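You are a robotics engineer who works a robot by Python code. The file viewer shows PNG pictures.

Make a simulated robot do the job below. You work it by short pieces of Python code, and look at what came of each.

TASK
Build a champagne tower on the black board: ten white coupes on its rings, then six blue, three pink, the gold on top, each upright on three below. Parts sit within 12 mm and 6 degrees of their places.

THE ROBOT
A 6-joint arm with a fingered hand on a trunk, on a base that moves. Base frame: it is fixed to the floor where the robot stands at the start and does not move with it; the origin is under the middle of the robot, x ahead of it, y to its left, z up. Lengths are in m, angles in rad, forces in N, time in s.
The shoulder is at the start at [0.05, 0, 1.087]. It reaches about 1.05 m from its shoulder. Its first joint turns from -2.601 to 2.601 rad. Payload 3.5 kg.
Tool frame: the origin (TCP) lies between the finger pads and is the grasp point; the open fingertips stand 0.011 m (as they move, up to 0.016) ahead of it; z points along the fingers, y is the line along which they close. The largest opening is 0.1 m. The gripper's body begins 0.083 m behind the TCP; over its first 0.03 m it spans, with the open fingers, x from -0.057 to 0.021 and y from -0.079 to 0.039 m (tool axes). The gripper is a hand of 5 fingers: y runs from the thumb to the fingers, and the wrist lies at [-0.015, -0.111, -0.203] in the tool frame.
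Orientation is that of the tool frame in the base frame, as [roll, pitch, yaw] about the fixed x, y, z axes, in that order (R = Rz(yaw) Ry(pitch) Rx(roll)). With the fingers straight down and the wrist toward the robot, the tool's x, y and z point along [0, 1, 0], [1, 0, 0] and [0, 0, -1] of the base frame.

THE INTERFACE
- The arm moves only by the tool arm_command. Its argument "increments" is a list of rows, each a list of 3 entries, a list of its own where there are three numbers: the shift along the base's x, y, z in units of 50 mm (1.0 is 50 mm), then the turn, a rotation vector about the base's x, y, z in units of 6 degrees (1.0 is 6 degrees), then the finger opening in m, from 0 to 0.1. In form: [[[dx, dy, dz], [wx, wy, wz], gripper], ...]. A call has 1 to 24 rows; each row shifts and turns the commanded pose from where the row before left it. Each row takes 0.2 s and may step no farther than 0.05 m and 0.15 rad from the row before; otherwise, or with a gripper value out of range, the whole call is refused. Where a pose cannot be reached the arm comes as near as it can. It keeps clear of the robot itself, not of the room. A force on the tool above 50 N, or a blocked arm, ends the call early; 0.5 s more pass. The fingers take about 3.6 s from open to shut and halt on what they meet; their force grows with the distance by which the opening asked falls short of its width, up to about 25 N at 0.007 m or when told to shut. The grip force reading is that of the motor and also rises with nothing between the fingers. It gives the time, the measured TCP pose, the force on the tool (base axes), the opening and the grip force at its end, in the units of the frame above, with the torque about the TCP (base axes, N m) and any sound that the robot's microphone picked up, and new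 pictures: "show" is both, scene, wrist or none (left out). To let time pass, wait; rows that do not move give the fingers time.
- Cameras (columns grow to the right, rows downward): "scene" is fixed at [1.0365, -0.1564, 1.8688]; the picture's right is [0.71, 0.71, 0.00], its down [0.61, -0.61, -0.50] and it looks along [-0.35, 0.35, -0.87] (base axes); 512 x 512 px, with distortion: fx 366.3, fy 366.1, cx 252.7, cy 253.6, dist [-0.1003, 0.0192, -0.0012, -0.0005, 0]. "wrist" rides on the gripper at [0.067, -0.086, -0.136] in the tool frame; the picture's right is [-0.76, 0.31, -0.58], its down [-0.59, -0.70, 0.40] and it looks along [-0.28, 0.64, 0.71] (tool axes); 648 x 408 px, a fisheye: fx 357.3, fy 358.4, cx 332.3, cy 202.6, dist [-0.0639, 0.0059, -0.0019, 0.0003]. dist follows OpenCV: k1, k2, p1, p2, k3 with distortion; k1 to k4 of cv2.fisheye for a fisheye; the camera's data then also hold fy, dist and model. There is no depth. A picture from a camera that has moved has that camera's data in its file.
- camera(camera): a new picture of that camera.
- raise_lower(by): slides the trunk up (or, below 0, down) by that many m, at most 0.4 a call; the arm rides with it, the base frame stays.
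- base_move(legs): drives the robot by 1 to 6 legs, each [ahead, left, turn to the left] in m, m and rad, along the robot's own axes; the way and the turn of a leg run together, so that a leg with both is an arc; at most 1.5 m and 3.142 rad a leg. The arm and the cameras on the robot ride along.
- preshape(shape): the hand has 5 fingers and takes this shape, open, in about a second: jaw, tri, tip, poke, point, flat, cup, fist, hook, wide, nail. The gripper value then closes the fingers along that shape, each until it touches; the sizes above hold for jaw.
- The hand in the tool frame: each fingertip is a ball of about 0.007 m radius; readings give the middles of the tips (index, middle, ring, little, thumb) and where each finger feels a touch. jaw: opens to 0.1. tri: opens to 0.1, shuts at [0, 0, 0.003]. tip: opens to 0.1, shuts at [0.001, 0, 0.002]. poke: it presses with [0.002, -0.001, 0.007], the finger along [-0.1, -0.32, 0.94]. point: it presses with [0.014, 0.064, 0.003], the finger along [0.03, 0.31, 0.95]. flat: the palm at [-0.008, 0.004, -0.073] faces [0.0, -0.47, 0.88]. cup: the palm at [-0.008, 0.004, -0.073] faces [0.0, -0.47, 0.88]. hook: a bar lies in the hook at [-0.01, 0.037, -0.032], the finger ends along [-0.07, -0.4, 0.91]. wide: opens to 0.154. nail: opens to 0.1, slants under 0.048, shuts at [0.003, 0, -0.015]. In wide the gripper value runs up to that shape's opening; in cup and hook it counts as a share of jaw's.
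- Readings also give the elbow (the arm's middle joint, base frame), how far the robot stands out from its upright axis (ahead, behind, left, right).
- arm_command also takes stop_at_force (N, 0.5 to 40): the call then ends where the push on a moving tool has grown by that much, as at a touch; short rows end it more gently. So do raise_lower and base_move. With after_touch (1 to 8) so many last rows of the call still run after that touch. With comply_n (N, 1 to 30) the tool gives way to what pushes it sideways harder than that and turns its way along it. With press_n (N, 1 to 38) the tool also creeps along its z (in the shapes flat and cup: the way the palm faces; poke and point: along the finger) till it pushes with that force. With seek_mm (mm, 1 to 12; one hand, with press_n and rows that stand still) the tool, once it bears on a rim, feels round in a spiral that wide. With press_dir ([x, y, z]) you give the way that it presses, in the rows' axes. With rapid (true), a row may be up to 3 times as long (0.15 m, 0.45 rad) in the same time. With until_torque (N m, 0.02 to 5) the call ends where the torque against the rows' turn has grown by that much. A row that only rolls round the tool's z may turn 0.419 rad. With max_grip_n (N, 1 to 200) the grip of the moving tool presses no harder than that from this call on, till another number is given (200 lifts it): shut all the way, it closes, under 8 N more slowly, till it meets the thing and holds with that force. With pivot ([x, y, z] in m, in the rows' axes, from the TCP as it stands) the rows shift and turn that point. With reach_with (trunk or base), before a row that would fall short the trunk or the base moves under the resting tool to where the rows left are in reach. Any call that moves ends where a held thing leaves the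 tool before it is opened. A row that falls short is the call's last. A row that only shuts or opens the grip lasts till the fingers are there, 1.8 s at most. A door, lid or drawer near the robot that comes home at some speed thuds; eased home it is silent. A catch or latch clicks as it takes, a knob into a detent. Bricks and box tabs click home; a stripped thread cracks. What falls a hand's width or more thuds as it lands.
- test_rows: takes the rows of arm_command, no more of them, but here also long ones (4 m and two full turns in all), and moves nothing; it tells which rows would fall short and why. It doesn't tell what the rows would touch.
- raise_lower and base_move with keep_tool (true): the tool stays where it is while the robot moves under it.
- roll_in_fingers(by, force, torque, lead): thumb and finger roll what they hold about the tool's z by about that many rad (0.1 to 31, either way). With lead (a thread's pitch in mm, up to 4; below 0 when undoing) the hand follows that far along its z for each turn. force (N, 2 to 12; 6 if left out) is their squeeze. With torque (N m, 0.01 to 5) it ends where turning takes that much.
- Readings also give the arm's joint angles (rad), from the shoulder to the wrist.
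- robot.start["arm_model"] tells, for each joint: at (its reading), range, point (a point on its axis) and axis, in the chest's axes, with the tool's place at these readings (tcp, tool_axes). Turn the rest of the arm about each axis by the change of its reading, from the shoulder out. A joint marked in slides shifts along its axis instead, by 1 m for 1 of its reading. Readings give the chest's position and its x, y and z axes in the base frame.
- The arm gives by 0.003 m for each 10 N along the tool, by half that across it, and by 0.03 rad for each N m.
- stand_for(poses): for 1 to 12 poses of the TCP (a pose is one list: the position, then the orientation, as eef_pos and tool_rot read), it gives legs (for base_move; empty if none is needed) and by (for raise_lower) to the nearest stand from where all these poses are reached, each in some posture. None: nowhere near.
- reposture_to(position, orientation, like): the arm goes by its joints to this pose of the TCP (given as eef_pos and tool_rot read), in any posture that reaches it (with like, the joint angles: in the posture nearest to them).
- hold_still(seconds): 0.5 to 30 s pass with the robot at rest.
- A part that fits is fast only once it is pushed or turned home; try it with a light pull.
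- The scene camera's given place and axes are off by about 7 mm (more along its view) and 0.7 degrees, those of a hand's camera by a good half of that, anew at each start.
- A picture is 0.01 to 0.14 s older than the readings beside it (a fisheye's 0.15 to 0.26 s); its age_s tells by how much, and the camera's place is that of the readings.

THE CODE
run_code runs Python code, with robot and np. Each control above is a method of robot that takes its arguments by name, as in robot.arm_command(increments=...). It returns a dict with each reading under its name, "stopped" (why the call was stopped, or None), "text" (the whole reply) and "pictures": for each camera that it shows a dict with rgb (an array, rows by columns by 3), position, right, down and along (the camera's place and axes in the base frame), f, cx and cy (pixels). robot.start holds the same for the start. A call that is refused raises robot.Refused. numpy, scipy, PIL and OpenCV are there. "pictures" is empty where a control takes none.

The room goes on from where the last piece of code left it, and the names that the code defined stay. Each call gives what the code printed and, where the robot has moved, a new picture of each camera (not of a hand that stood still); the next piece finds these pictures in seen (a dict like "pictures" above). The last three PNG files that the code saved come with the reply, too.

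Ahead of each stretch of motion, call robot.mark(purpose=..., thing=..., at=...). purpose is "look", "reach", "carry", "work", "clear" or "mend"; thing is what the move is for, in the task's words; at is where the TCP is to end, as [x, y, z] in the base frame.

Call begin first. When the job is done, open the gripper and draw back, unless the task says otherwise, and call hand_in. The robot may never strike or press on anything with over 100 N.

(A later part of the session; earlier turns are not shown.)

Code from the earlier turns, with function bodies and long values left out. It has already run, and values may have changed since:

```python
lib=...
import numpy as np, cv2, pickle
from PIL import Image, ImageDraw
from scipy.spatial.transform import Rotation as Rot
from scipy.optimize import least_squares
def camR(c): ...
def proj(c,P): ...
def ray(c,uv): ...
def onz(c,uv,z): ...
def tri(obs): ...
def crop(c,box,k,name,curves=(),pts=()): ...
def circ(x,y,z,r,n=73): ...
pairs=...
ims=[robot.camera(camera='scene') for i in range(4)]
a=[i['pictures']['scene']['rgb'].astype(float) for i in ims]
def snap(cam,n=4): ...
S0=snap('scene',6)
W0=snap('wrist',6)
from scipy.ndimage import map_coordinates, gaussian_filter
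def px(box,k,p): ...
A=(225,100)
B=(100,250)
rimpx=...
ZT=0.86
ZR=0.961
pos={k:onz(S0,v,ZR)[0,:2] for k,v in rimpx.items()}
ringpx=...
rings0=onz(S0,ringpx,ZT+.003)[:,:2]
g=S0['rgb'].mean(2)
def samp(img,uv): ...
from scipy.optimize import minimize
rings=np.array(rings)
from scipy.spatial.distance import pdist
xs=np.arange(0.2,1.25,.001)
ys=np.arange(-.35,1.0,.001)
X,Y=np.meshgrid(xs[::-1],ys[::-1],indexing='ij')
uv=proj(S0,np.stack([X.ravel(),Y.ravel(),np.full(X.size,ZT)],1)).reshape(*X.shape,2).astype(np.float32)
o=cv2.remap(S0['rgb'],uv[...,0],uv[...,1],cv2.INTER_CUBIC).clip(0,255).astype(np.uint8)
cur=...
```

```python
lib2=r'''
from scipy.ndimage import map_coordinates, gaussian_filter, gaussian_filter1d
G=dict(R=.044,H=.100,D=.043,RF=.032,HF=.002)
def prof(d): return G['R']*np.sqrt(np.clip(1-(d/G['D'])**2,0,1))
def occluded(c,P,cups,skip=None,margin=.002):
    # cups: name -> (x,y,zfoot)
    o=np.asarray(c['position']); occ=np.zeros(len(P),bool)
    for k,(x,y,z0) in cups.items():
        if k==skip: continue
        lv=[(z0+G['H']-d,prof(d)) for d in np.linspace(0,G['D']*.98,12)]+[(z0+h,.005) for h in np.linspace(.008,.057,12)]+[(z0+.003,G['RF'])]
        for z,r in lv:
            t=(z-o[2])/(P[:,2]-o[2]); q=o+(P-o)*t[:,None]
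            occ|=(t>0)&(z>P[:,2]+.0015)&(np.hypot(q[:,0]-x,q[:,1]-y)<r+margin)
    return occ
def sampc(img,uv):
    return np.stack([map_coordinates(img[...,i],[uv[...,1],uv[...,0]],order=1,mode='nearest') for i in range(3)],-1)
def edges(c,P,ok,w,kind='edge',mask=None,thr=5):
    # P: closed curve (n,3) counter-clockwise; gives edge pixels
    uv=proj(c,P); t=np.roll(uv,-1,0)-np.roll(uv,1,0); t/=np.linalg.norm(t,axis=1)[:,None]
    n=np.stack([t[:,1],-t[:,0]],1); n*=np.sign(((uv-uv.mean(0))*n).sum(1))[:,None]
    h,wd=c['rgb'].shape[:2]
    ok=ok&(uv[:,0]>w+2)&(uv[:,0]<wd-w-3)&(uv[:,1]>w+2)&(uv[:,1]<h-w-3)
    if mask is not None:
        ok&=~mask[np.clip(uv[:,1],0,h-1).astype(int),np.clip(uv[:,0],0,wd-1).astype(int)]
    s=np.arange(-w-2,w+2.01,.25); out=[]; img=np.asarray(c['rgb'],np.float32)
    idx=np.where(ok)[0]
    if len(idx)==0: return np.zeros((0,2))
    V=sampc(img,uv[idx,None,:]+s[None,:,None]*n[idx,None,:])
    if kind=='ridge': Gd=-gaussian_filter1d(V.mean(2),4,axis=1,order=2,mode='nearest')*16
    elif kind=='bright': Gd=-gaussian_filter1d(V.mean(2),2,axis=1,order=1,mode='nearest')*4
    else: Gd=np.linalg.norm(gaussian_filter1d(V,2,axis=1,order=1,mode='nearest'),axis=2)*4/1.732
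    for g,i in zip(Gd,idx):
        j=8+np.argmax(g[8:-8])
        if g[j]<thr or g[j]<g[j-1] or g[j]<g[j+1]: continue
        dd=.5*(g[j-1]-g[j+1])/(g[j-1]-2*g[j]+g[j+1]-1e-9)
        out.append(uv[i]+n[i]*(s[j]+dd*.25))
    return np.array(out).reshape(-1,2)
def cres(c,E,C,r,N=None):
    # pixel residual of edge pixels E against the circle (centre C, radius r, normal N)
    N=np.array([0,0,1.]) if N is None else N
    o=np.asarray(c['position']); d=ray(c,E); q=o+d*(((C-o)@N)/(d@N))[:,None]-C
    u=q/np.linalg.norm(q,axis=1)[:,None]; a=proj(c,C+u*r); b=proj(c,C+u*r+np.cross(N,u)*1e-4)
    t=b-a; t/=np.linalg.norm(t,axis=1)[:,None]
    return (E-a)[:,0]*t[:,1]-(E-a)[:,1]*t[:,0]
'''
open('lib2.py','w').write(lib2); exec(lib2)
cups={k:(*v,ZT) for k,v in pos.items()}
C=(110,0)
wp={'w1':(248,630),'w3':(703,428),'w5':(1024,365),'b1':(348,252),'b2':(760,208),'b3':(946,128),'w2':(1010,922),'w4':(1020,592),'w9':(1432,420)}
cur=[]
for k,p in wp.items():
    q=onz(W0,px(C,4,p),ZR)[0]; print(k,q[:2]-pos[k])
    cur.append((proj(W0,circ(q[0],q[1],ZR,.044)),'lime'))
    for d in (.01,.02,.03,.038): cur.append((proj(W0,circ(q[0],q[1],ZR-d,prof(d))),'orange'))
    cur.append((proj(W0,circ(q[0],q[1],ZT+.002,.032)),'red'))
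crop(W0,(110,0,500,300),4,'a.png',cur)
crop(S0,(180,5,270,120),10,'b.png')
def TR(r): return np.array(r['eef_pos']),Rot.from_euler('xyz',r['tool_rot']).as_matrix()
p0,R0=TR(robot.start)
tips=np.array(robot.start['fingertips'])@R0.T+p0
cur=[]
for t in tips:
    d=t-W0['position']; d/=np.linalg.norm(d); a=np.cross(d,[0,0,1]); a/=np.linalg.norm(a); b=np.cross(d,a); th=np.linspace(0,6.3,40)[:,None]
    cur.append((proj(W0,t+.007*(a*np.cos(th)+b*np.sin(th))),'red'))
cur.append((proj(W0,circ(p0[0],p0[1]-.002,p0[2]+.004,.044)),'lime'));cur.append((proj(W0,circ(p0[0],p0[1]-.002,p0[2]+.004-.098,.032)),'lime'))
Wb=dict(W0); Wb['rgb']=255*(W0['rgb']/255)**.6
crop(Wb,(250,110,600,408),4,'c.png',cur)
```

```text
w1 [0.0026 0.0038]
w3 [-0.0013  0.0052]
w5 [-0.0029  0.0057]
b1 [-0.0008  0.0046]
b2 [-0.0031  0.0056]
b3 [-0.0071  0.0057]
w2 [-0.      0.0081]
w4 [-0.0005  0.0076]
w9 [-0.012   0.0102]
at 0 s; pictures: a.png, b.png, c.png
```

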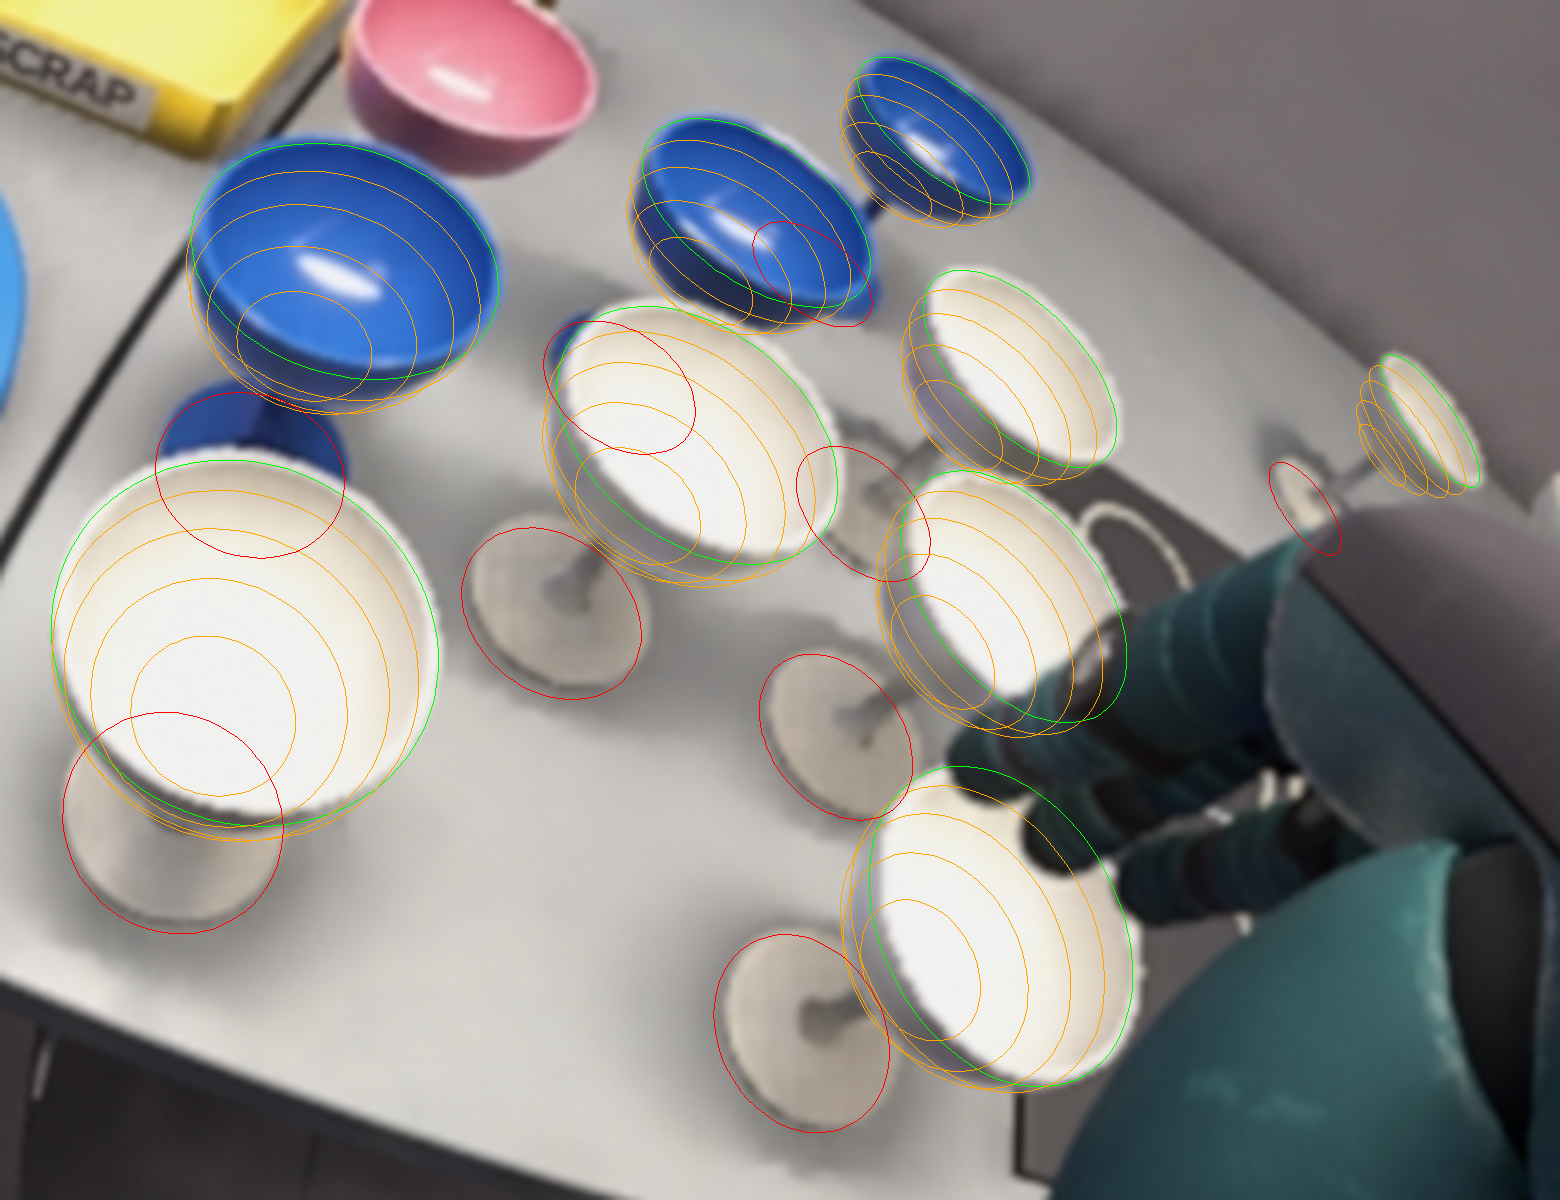

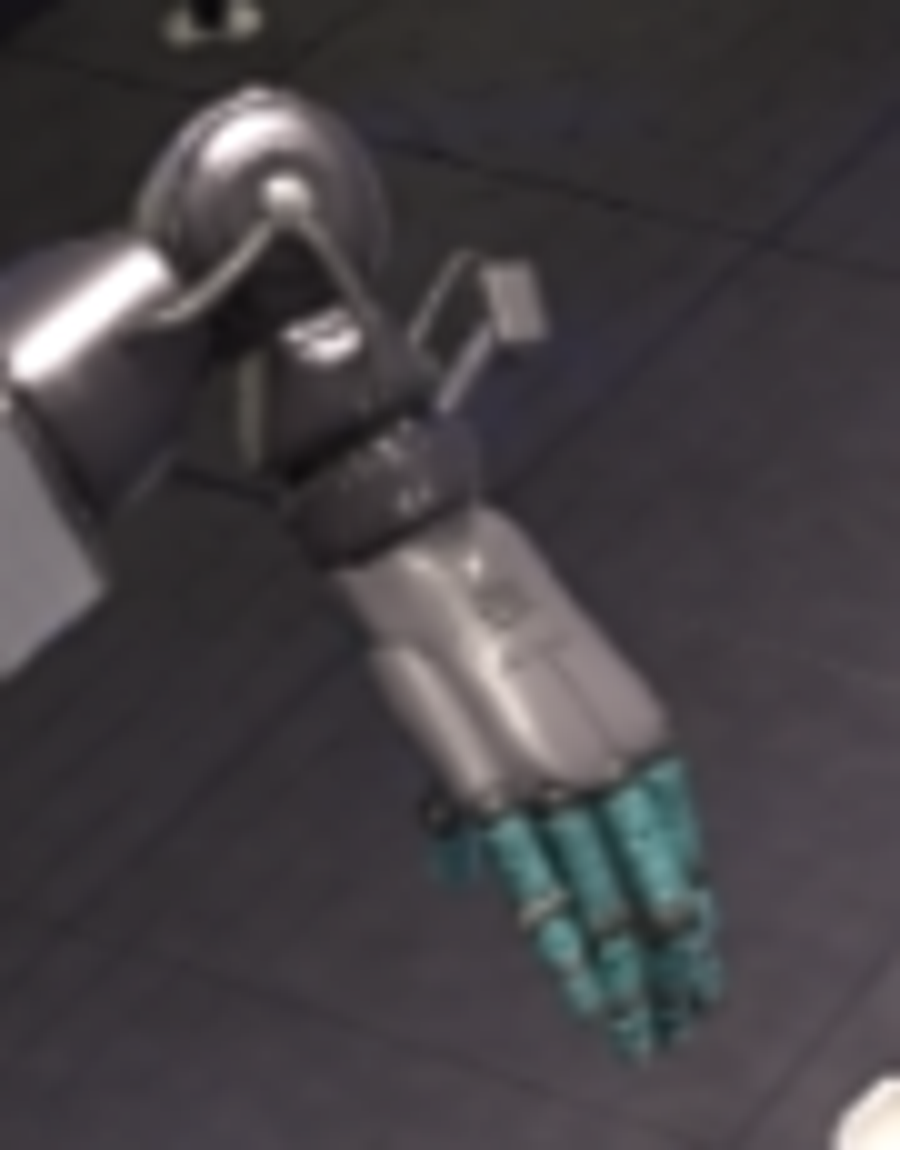

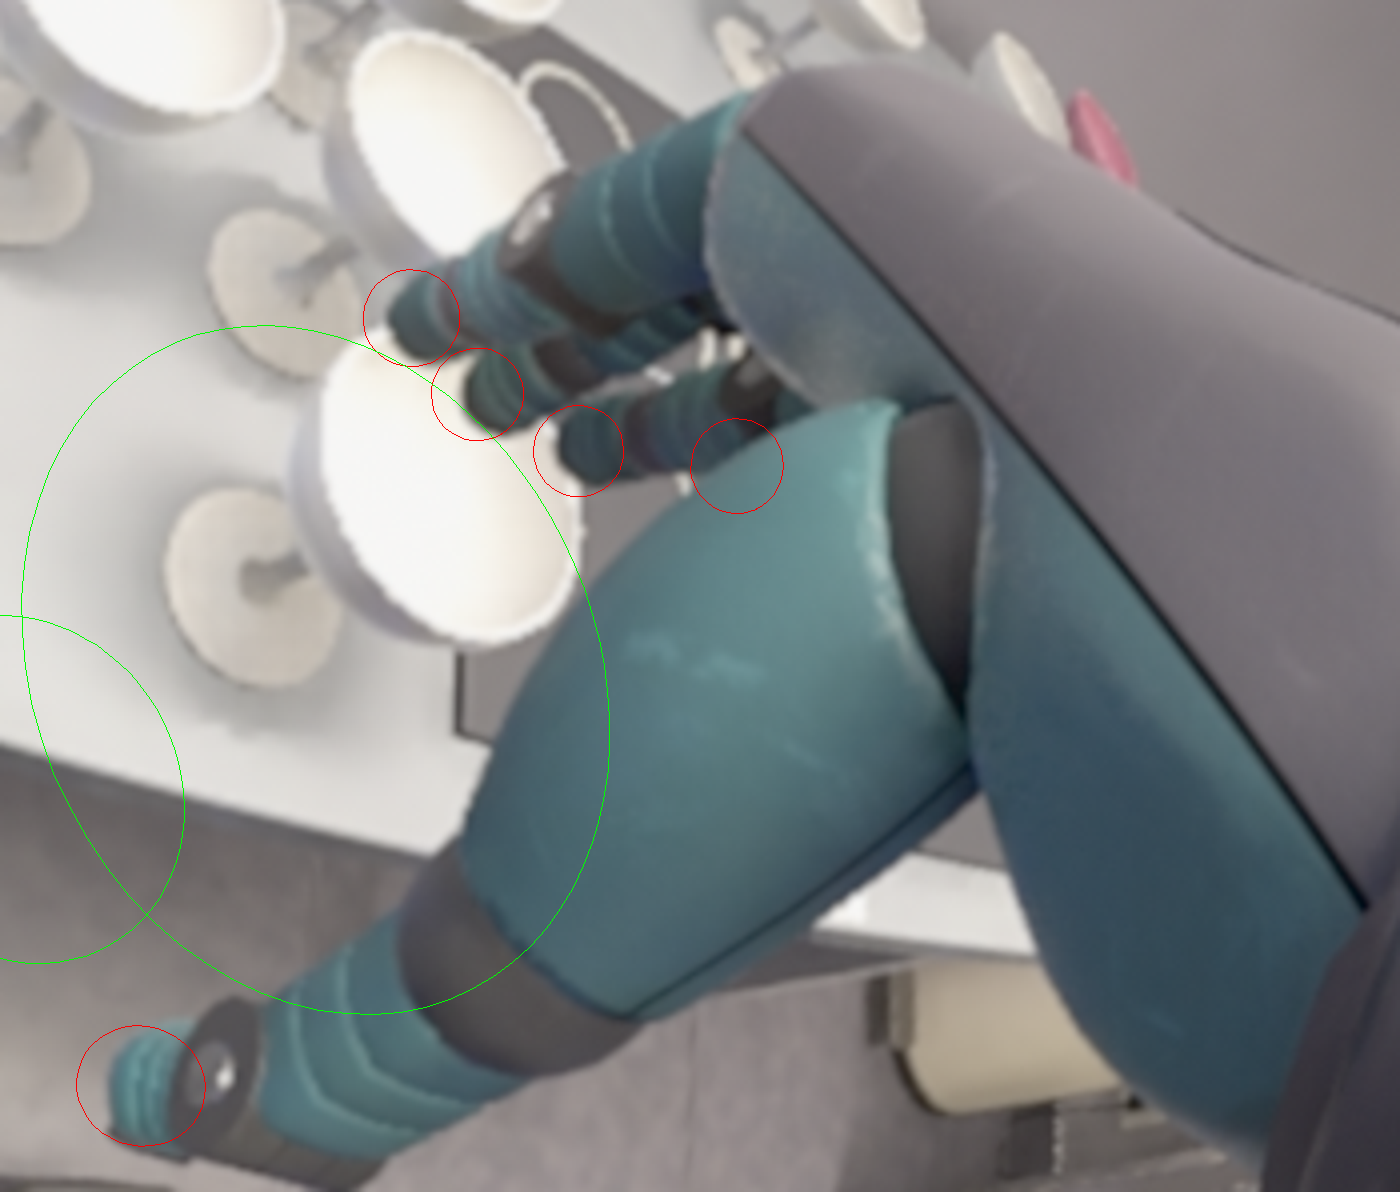

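```python
lib3=r'''
import scipy.sparse as sps
HM=np.zeros((408,648),np.uint8)
cv2.fillPoly(HM,[np.array([(336,186),(348,172),(378,147),(432,126),(455,118),(490,122),(560,158),(648,190),(648,408),(290,408),(268,398),(266,350),(305,338),(340,320),(356,296),(380,255),(380,232),(360,222),(340,204)])],1)
for cx_,cy_ in ((0,0),(648,0),(0,408)): cv2.circle(HM,(cx_,cy_),50,1,-1)
HM=HM>0
LAT=np.array([(-2,0),(-1,.5),(0,1),(1,1.5),(-1,-.5),(0,0),(1,.5),(0,-1),(1,-.5),(1,-1.5)])*[np.sqrt(3)/2,1]
def ringxy(P,L=LAT):
    x,y,a,p=P['lat']; return np.array([x,y])+p*L@np.array([[np.cos(a),np.sin(a)],[-np.sin(a),np.cos(a)]])
def zfoot(P,lev): return P['zt'][0] if lev==0 else P['zt'][0]+P['tb'][0]+(lev-1)*P['H'][0]
def corr(P,v):
    c=dict(v['c']); R=v['R']; o=np.asarray(c['position'],float)
    e=P['cs'] if v['cam']=='scene' else P['cw']
    o=o+R.T@e[:3]; R=Rot.from_rotvec(e[3:]).as_matrix()@R
    if v['cam']=='wrist':
        if 'v_'+v['id'] in P:
            e=P['v_'+v['id']]; o=o+e[:3]; R=R@Rot.from_rotvec(e[3:]).as_matrix().T
        if v['stand']:
            e=P['s_%d'%v['stand']]; Q=Rot.from_rotvec([0,0,e[2]]).as_matrix(); o=Q@o+[e[0],e[1],e[3]]; R=R@Q.T
    c['position']=o; c['right'],c['down'],c['along']=R; return c
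def curve(P,key):
    t,k=key
    if t=='ring': return np.array([*ringxy(P)[k],P['zt'][0]+P['tb'][0]]),P['rr'][0]
    z=zfoot(P,LEV[k]); xy=P['c_'+k]
    if t=='rim': return np.array([*xy,z+P['H'][0]-.0005]),P['R'][0]
    return np.array([*xy,z+.0015]),P['RF'][0]
def mkview(c,cam,id):
    v=dict(c=c,cam=cam,id=id,R=camR(c),stand=STAND,inst=list(CUR.values()),held=HELD,meas=[])
    if cam=='wrist':
        PAR['v_'+id]=np.zeros(6); PRI['v_'+id]=(np.zeros(6),np.array([.0006]*3+[.002]*3))
    VIEWS[id]=v; return v
def measure(v,w=2.5,n=60):
    c=corr(PAR,v); cups={k:(*PAR['c_'+k],zfoot(PAR,LEV[k])) for k in v['inst']}
    if v['held'] is not None: cups['held']=v['held']
    keys=[(t,k) for k in v['inst'] for t in ('rim','foot') if not(t=='foot' and LEV[k]==1)]+[('ring',i) for i in range(10)]
    M=[]
    for key in keys:
        C,r=curve(PAR,key); d=C-c['position']
        if v['cam']=='wrist' and (np.linalg.norm(d)>.65 or d@c['along']/np.linalg.norm(d)<.35 or -d[2]/np.linalg.norm(d)<.3): continue
        if key[0]=='ring' and any(LEV[k]==1 and np.linalg.norm(PAR['c_'+k]-C[:2])<.03 for k in v['inst']): continue
        Pn=circ(*C,r,n+1)[:-1]
        ok=~occluded(c,Pn,cups,skip=key[1] if key[0]=='rim' else None,margin=.003 if v['cam']=='wrist' else .006) if key[0]!='foot' else ~occluded(c,Pn+[0,0,.001],cups,margin=.003 if v['cam']=='wrist' else .006)
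        E=edges(c,Pn,ok,w,'ridge' if key[0]=='ring' else ('bright' if key[0]=='rim' and key[1][0]=='w' else 'edge'),HM if v['cam']=='wrist' else v.get('mask'),thr=4)
        if len(E)<6: continue
        s=np.abs(cres(c,E,C,r+.0005)-cres(c,E,C,r-.0005))/.001
        M.append((key,E,ray(c,E)@camR(c).T,s))
    v['meas']=M
def vres(P,v,ms=None):
    c=corr(P,v); R=np.array([c['right'],c['down'],c['along']]); o=c['position']; out=[]
    b=P['bias']
    for key,E,d,s in (v['meas'] if ms is None else ms):
        C,r=curve(P,key); d=d@R; q=o+d*((C[2]-o[2])/d[:,2])[:,None]
        bi=0 if key[0]=='ring' else b[(0 if v['cam']=='scene' else 4)+(0 if key[0]=='rim' else 2)+(0 if key[1][0]=='w' else 1)]
        out.append((np.hypot(q[:,0]-C[0],q[:,1]-C[1])-r)*s-bi)
    return np.concatenate(out) if out else np.zeros(0)
def solve(views=None,free=None,it=4):
    global COV
    views=list(VIEWS.values()) if views is None else views
    names=list(PAR) if free is None else free; off={}; n=0
    for k in names: off[k]=n; n+=len(PAR[k])
    for _ in range(it):
        Hs=np.zeros((n,n)); g=np.zeros(n)
        for k in names:
            m,s=PRI[k]; i=np.arange(off[k],off[k]+len(m)); Hs[i,i]+=1/s**2; g[i]+=(PAR[k]-m)/s**2
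        for v in views:
            if not v['meas']: continue
            r=vres(PAR,v); st=np.cumsum([0]+[len(m[1]) for m in v['meas']])
            use=['zt','tb','H','R','RF','rr','lat','bias']+(['cs'] if v['cam']=='scene' else ['cw','v_'+v['id'],'s_%d'%v['stand']])
            cols=[];J=[]
            for k in use:
                if k not in off: continue
                for j in range(len(PAR[k])):
                    PAR[k][j]+=1e-6; J.append((vres(PAR,v)-r)/1e-6); PAR[k][j]-=1e-6; cols.append(off[k]+j)
            for nm in set(m[0][1] for m in v['meas'] if m[0][0]!='ring'):
                k='c_'+nm
                if k not in off: continue
                ii=[i for i,m in enumerate(v['meas']) if m[0][1]==nm]; rows=np.concatenate([np.arange(st[i],st[i+1]) for i in ii])
                for j in range(2):
                    PAR[k][j]+=1e-6; d=np.zeros(len(r)); d[rows]=(vres(PAR,v,[v['meas'][i] for i in ii])-r[rows])/1e-6; PAR[k][j]-=1e-6; J.append(d); cols.append(off[k]+j)
            if not J: continue
            J=np.array(J).T; w=1/(1+(r/.7)**2)/1.0**2
            Hs[np.ix_(cols,cols)]+=J.T@(J*w[:,None]); g[cols]+=J.T@(w*r)
        dx=-np.linalg.solve(Hs,g)
        for k in names: PAR[k]=PAR[k]+dx[off[k]:off[k]+len(PAR[k])]
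    sd=np.sqrt(np.diag(np.linalg.inv(Hs))); COV={k:sd[off[k]:off[k]+len(PAR[k])] for k in names}
    G.update(R=PAR['R'][0],H=PAR['H'][0],RF=PAR['RF'][0])
def show(v,name,box=None,k=2.2,extra=()):
    c=corr(PAR,v); cur=[(proj(c,circ(*curve(PAR,m[0])[0],curve(PAR,m[0])[1])),'lime') for m in v['meas']]+list(extra)
    h,w=c['rgb'].shape[:2]; crop(c,box or (0,0,w,h),k,name,cur,[(m[1],'red') for m in v['meas']])
def report(keys=('zt','tb','H','R','RF','rr','lat','cs','cw','bias')):
    for k in keys: print(k,PAR[k],'+-',COV.get(k))
def addpar(k,m,s): PAR[k]=np.array(m,float); PRI[k]=(np.array(m,float),np.ones(len(m))*s)
'''
open('lib3.py','w').write(lib3); exec(lib3)
PAR={};PRI={};VIEWS={};LEV={};CUR={};STAND=0;HELD=None
addpar('zt',[.86],.03);addpar('tb',[.003],.003);addpar('H',[.1],.01);addpar('R',[.044],.005);addpar('RF',[.032],.005);addpar('rr',[.035],.005)
addpar('lat',[.6485,.2781,np.radians(17.2),.091],np.array([.05,.05,.1,.005]))
addpar('cs',np.zeros(6),np.array([.005,.005,.008,.008,.008,.008]));addpar('cw',np.zeros(6),np.array([.003,.003,.004,.005,.005,.005]));addpar('bias',np.zeros(8),.3)
for k,v in pos.items(): addpar('c_'+k,v,.05); LEV[k]=0; CUR[k]=k
vs=mkview(S0,'scene','S0'); vw=mkview(W0,'wrist','W0')
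for w in (2,1.5): measure(vs,w); solve([vs])
# coarse start for the wrist view
ks=list(wp)
def f(e):
    PAR['cw']=e; c=corr(PAR,vw); return np.r_[(proj(c,[curve(PAR,('rim',k))[0] for k in ks])-np.array([px(C,4,wp[k]) for k in ks])).ravel(),e*100]
PAR['cw']=least_squares(f,np.zeros(6)).x
for w in (5,4,3,2.5): measure(vw,w); measure(vs,1.5); solve()
report(); print([ (v['id'],np.median(abs(vres(PAR,v)))) for v in VIEWS.values()])
show(vw,'a.png'); show(vs,'b.png',(100,100,405,440),4)
for k in pos: print(k,PAR['c_'+k])
```

```text
zt [0.8675] +- [0.0038]
tb [0.003] +- [0.003]
H [0.098] +- [0.0006]
R [0.0432] +- [0.0003]
RF [0.0318] +- [0.0003]
rr [0.0346] +- [0.0003]
lat [0.6502 0.2814 0.2946 0.0896] +- [0.0034 0.0032 0.0039 0.0006]
cs [ 0.0031  0.0003  0.0094 -0.0043 -0.0005 -0.0036] +- [0.0039 0.0039 0.0064 0.0017 0.0023 0.0032]
cw [ 0.0016  0.0007 -0.0012 -0.002  -0.0047 -0.0028] +- [0.0029 0.0028 0.0034 0.0027 0.0026 0.003 ]
bias [ 0.4887 -0.206   0.0085  0.0137  0.7966 -0.2984  0.005   0.0912] +- [0.0731 0.078  0.0975 0.1131 0.1498 0.13   0.1964 0.2284]
[('S0', np.float64(0.1314835381106467)), ('W0', np.float64(0.18479060653763635))]
w1 [0.3248 0.6811]
w2 [0.3906 0.4887]
w3 [0.4658 0.6271]
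w4 [0.4977 0.5204]
w5 [0.6044 0.552 ]
b1 [0.4329 0.7328]
b2 [0.571  0.6584]
b3 [0.7175 0.6289]
p1 [0.5393 0.7646]
g [0.6929 0.8006]
w6 [ 0.5471 -0.0344]
w7 [ 0.5829 -0.1453]
w8 [0.7443 0.0245]
w9 [0.8815 0.3253]
w10 [0.9823 0.1498]
b4 [ 0.6912 -0.1131]
b5 [ 0.7974 -0.0814]
b6 [0.8709 0.0571]
p2 [ 0.9044 -0.0486]
p3 [1.063  0.0289]
at 0 s; pictures: a.png, b.png
```

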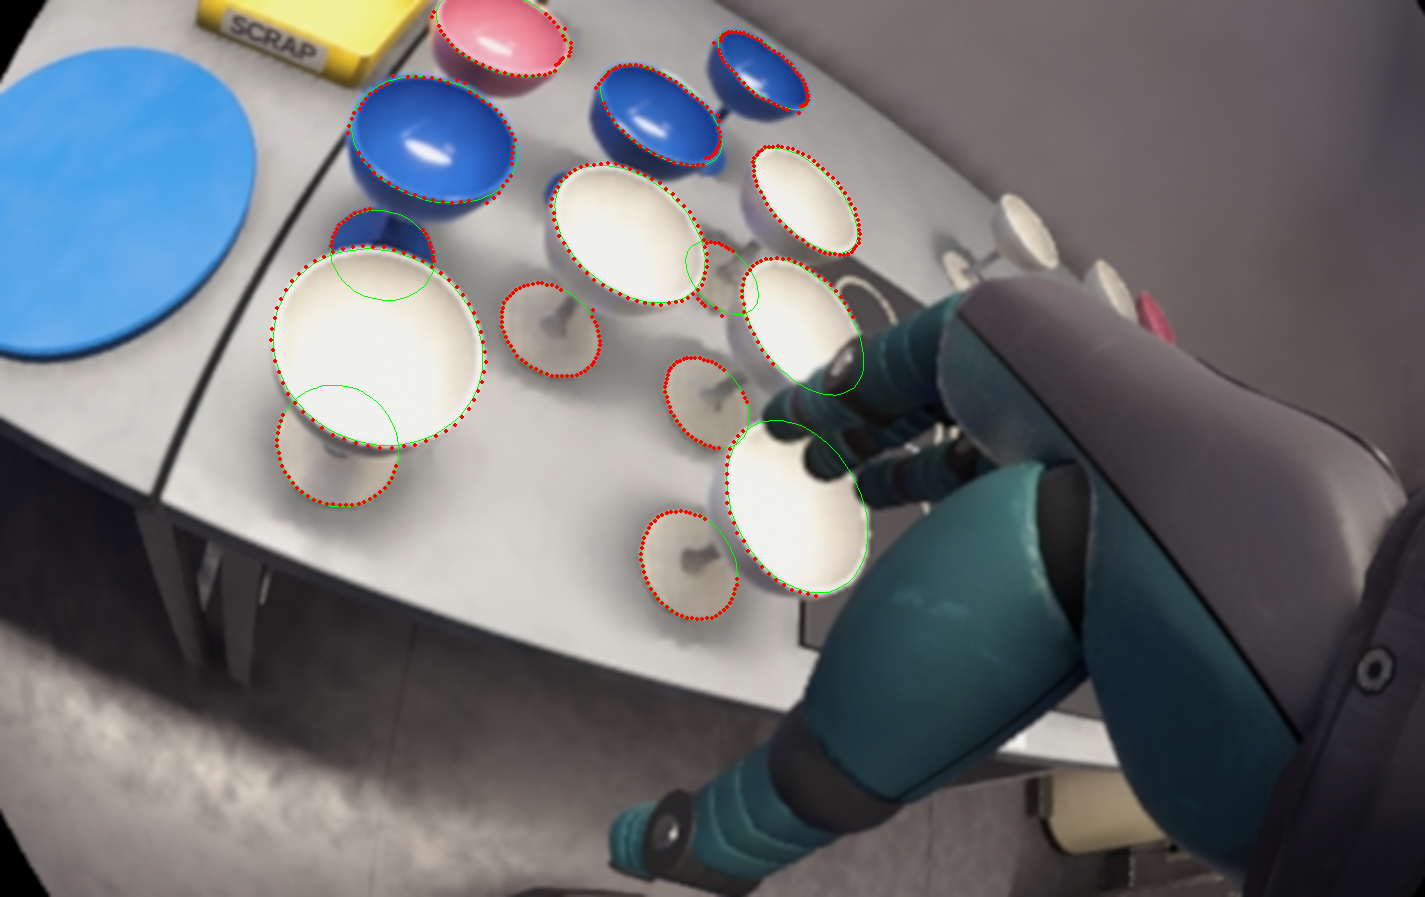

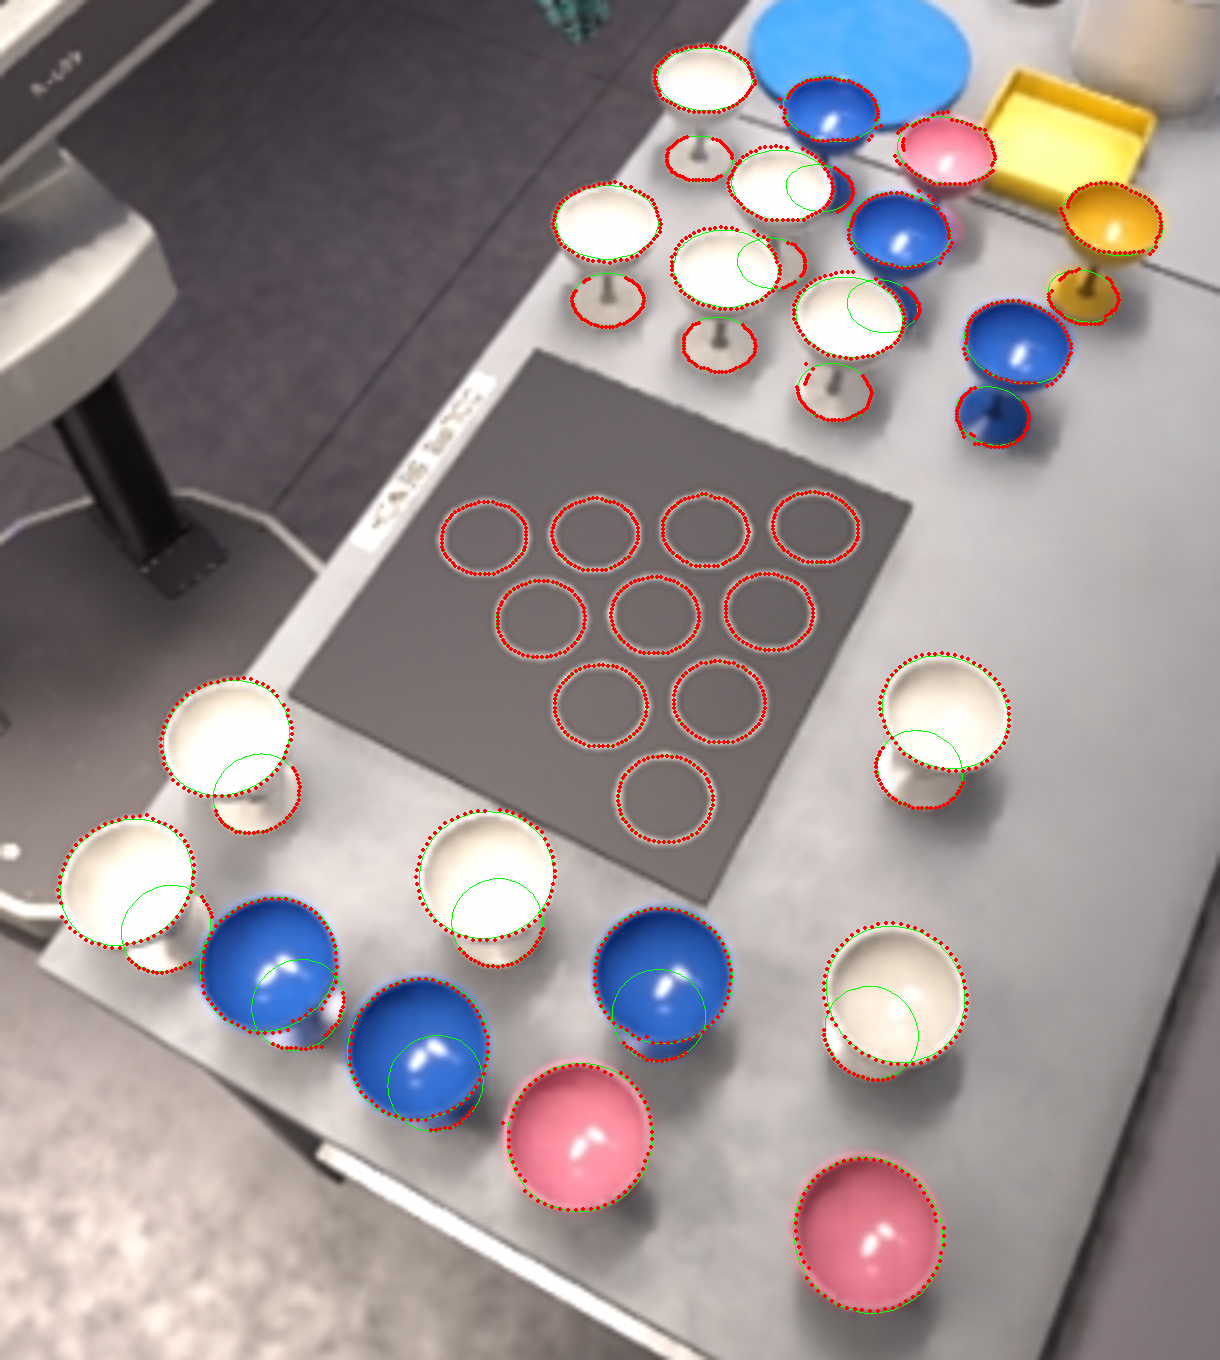

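```python
lib4=r'''
def Rtool(psi):
    a=np.radians(psi); y=np.array([np.cos(a),np.sin(a),0]); z=np.array([0,0,-1.]); return np.stack([np.cross(y,z),y,z],1)
def TR(r): return np.array(r['eef_pos']),Rot.from_euler('xyz',r['tool_rot']).as_matrix()
def psi_of(R): return np.degrees(np.arctan2(R[1,1],R[0,1]))
def reach(p,psi,S):
    R=Rtool(psi); w=np.asarray(p)+R@[-.0155,-.111,-.203]-S; L=np.linalg.norm(w)
    return L,np.degrees(np.arccos(w/L@(R@[0,.6,.8])))
def okpsi(p,S):
    L=[a for a in range(-180,180,2) if .487<reach(p,a,S)[0]<.804 and reach(p,a,S)[1]<112]
    if not L: return None
    out=[[L[0],L[0]]]
    for a in L[1:]:
        if a==out[-1][1]+2: out[-1][1]=a
        else: out.append([a,a])
    return out
def smooth(way,rad):
    way=[np.asarray(w,float) for w in way]; pts=[way[0]]
    for i in range(1,len(way)-1):
        a,b,c=way[i-1],way[i],way[i+1]; la,lc=np.linalg.norm(a-b),np.linalg.norm(c-b)
        r=rad[i-1] if np.ndim(rad) else rad
        p=b+(a-b)/la*min(r,la*(1 if i==1 else .5)); q=b+(c-b)/lc*min(r,lc*(1 if i==len(way)-2 else .5))
        pts+=[(1-t)**2*p+2*t*(1-t)*b+t*t*q for t in np.linspace(0,1,15)]
    pts=np.array(pts+[way[-1]]); s=np.r_[0,np.cumsum(np.linalg.norm(np.diff(pts,axis=0),axis=1)+1e-9)]
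    return pts,s
def mkrows(way,R1,grip,rad=.04,step=.04,turn=(0,1),ramp=3,nmin=2,wmax=.14):
    p0,R0=TR(LAST); pts,s=smooth([p0]+list(way),rad); rv=Rot.from_matrix(R1@R0.T).as_rotvec()
    for n in range(nmin,80):
        i=np.arange(n); v=np.minimum(1,np.minimum((i+1)/(ramp+.5),(n-i)/(ramp+.5))); u=np.r_[0,np.cumsum(v)/v.sum()]
        P=np.stack([np.interp(u*s[-1],s,pts[:,k]) for k in range(3)],1)
        f=np.clip((u-turn[0])/(turn[1]-turn[0]),0,1); d=np.diff(P,axis=0); df=np.diff(f)
        m=np.linalg.norm(d,axis=1).max()
        if (m<=step or (n>=24 and m<.0495)) and df.max()*np.linalg.norm(rv)<=wmax: break
    return [[(d[i]/.05).tolist(),(rv*df[i]/np.radians(6)).tolist(),float(grip)] for i in range(n)],P
def brief(r):
    print('t',r['time_s'],'pos',r['eef_pos'],'rot',r['tool_rot'],'F',r['ft_force'],'T',r['ft_torque'],'gap',r['finger_gap'],'gf',r['grip_force'],'stop',r['stopped'],
      {k:v for k,v in r.items() if k not in robot.start})
def run(rows,**kw):
    global LAST
    for i in range(0,len(rows),24):
        LAST=robot.arm_command(increments=rows[i:i+24],**kw); LOG.append(LAST); brief(LAST)
        if LAST['stopped']: break
    return LAST
'''
open('lib4.py','w').write(lib4); exec(lib4)
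LAST=robot.start; LOG=[]
S=np.array([.05,0,1.087])
for k in pos:
    p=PAR['c_'+k]; nb=[(j,int(np.degrees(np.arctan2(*(PAR['c_'+j]-p)[::-1]))),int(1000*np.linalg.norm(PAR['c_'+j]-p))) for j in pos if j!=k and np.linalg.norm(PAR['c_'+j]-p)<.135]
    print(k,okpsi([*p,.961],S),nb)
for i,p in enumerate(ringxy(PAR)): print(i,p,okpsi([*p,.964],S))
rows,P=mkrows([[*PAR['c_w2'],1.0]],Rtool(-35),.1)
print(len(rows)); print(robot.test_rows(increments=rows)['text'])
```

```text
w1 [[-180, -180], [-42, 178]] [('b1', 25, 119)]
w2 [[-52, 164]] [('w4', 16, 111)]
w3 [[-54, 160]] [('w4', -73, 111), ('b1', 107, 110), ('b2', 16, 109)]
w4 [[-60, 160]] [('w2', -163, 111), ('w3', 106, 111), ('w5', 16, 111)]
w5 [[-58, 132]] [('w4', -163, 111), ('b2', 107, 111)]
b1 [[-18, 126]] [('w1', -154, 119), ('w3', -72, 110), ('p1', 16, 111)]
b2 [[-22, 108]] [('w3', -163, 109), ('w5', -72, 111), ('p1', 106, 110)]
b3 None []
p1 [[34, 64]] [('b1', -163, 111), ('b2', -73, 110)]
g None []
w6 [[-106, -88], [64, 100]] [('w7', -72, 116)]
w7 [[-120, -70], [24, 92]] [('w6', 107, 116), ('b4', 16, 112)]
w8 [[-108, 114]] [('b5', -63, 118), ('b6', 14, 130)]
w9 [[-18, 44]] []
w10 None []
b4 [[-118, 100]] [('w7', -163, 112), ('b5', 16, 110)]
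b5 [[-118, 96]] [('w8', 116, 118), ('b4', -163, 110), ('p2', 17, 111)]
b6 [[-78, 70]] [('w8', -165, 130), ('p2', -72, 110)]
p2 [[-68, 44]] [('b5', -162, 111), ('b6', 107, 110)]
p3 None []
0 [0.5016 0.2363] [[-74, -50], [90, 132]]
1 [0.5628 0.3017] [[-76, 138]]
2 [0.6241 0.3672] [[-76, 144]]
3 [0.6854 0.4326] [[-74, 128]]
4 [0.5889 0.2159] [[-84, -12], [38, 130]]
5 [0.6502 0.2814] [[-84, 136]]
6 [0.7114 0.3468] [[-82, 134]]
7 [0.6762 0.1956] [[-90, 128]]
8 [0.7375 0.261 ] [[-90, 132]]
9 [0.7635 0.1752] [[-96, 126]]
8
every row is in reach
fingertips at the last pose, as now bent (base frame): [[0.44, 0.461, 1.001], [0.432, 0.446, 0.997], [0.422, 0.432, 1.001], [0.41, 0.422, 1.022], [0.344, 0.521, 0.998]]
at 0 s; pictures: scene, wrist
```

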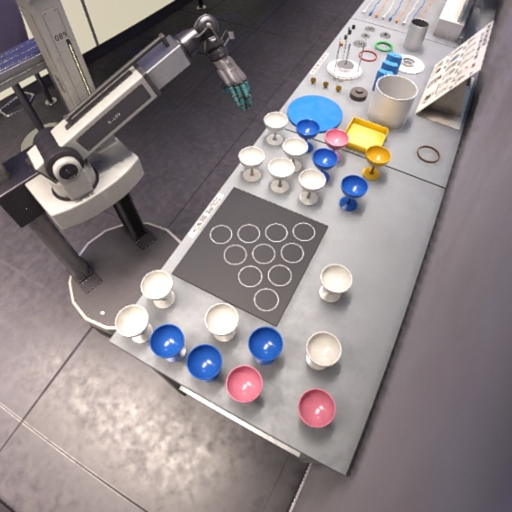

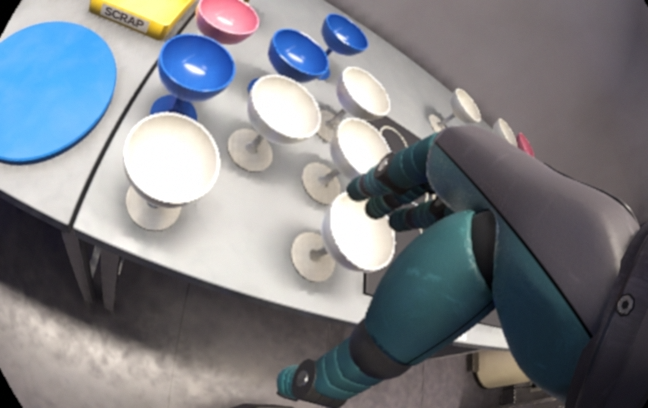

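```python
tgt=[*PAR['c_w2'],1.0]
robot.mark(purpose='reach',thing='white coupe',at=[*map(float,PAR['c_w2']),.961])
LAST=robot.preshape(shape='tri'); print(LAST['text'])
rows,P=mkrows([[*PAR['c_w2'],1.04],tgt],Rtool(70),.1,rad=.04)
r=run(rows); print(r['text'])
```

```text
time_s: 0.9
eef_pos: [0.2497, 0.567, 1.0772]
tool_rot: [3.139, 0.003, 1.57]
ft_force: [0.3, 0.5, -0.3]
ft_torque: [0.01, -0.01, 0.0]
finger_gap: 0.1
grip_force: 0.1
shape: tri
fingertips: [[0.0095, 0.0553, -0.0006], [-0.0089, 0.0569, 0.0039], [-0.0238, -0.0151, -0.0351], [-0.0348, -0.0134, -0.042], [0.0, -0.0583, 0.0033]]
joint angles: [-1.408, 1.908, 0.0, 0.11, -0.648, -1.744, 1.241]
elbow: [0.1246, 0.4576, 1.2473]
trunk travel left (down, up): [-0.582, 0.128]
robot x, y, heading: [0.0007, 0.0006, 0.004]
stands out: [0.32, 0.31, 0.652, 0.31]
chest position: [-0.0015, 0.0016, 1.086]
chest axes: [[1.0, 0.0, 0.0016], [0.0, 1.0, -0.0019], [-0.0016, 0.0019, 1.0]]
t 3.8 pos [0.39, 0.4894, 1.0008] rot [3.141, -0.005, 2.789] F [0.5, -0.2, -1.0] T [0.02, -0.02, 0.01] gap 0.1 gf 0.1 stop None {"joints allow a turn about the tool's z of": [2.094, -0.698]}
time_s: 3.8
eef_pos: [0.39, 0.4894, 1.0008]
tool_rot: [3.141, -0.005, 2.789]
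ft_force: [0.5, -0.2, -1.0]
ft_torque: [0.02, -0.02, 0.01]
finger_gap: 0.1
grip_force: 0.1
shape: tri
fingertips: [[0.0095, 0.0553, -0.0006], [-0.0089, 0.0569, 0.0039], [-0.0239, -0.0167, -0.0405], [-0.033, -0.0162, -0.0494], [0.0, -0.0583, 0.0033]]
joint angles: [-0.871, 1.803, 0.0, 0.028, 0.229, -1.197, -0.365]
elbow: [0.3064, 0.3033, 1.1784]
joints allow a turn about the tool's z of: [2.094, -0.698]
trunk travel left (down, up): [-0.582, 0.128]
robot x, y, heading: [0.0007, 0.0006, 0.004]
stands out: [0.456, 0.31, 0.556, 0.31]
chest position: [-0.0011, 0.0012, 1.086]
chest axes: [[1.0, 0.0, 0.0012], [0.0, 1.0, -0.0016], [-0.0012, 0.0016, 1.0]]
at 4 s; pictures: scene, wrist
```

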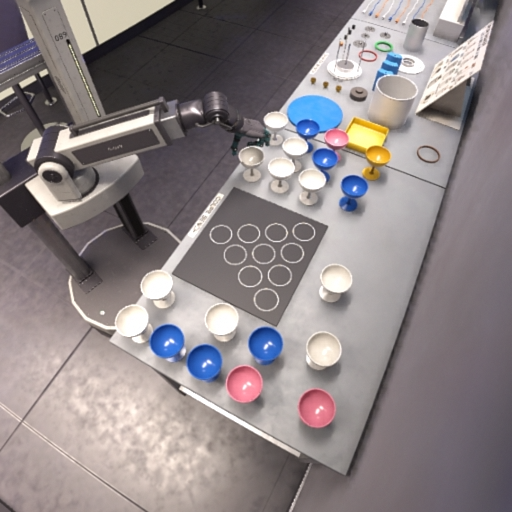

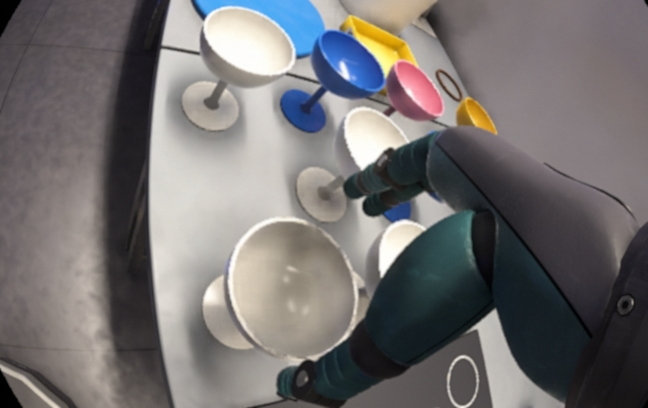

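```python
v=mkview(snap('wrist',3),'wrist','W1')
for w in (7,5,3.5,2.5):
    measure(v,w); solve()
report(); print([ (u['id'],np.median(abs(vres(PAR,u)))) for u in VIEWS.values()]); print(PAR['c_w2'],COV['c_w2'],PAR['v_W0'],PAR['v_W1'])
show(v,'a.png'); show(v,'b.png',(190,160,420,408),6); crop(v['c'],(190,160,420,408),6,'c.png')
```

```text
zt [0.8675] +- [0.0035]
tb [0.003] +- [0.003]
H [0.0982] +- [0.0005]
R [0.0432] +- [0.0003]
RF [0.0319] +- [0.0003]
rr [0.0346] +- [0.0002]
lat [0.6512 0.2862 0.2941 0.0897] +- [0.0022 0.0024 0.0038 0.0005]
cs [ 0.0064 -0.0018  0.0099 -0.0045 -0.0011 -0.0039] +- [0.0036 0.0033 0.006  0.0016 0.0022 0.003 ]
cw [-0.0027 -0.0032 -0.0026 -0.0002 -0.0067 -0.0001] +- [0.002  0.0016 0.0024 0.0024 0.002  0.0027]
bias [ 0.5088 -0.1819 -0.0091  0.0149  0.8972 -0.275  -0.01    0.2696] +- [0.0653 0.0701 0.0874 0.1058 0.1306 0.1021 0.1753 0.1736]
[('S0', np.float64(0.1301914438806755)), ('W0', np.float64(0.19850000969645742)), ('W1', np.float64(0.19651834096897058))]
[0.3916 0.4938] [0.001 0.001] [ 0.0002 -0.      0.0002  0.0017 -0.0016 -0.001 ] [-0.0002 -0.0001 -0.0002 -0.0017 -0.0019  0.0006]
at 4 s; pictures: a.png, b.png, c.png
```

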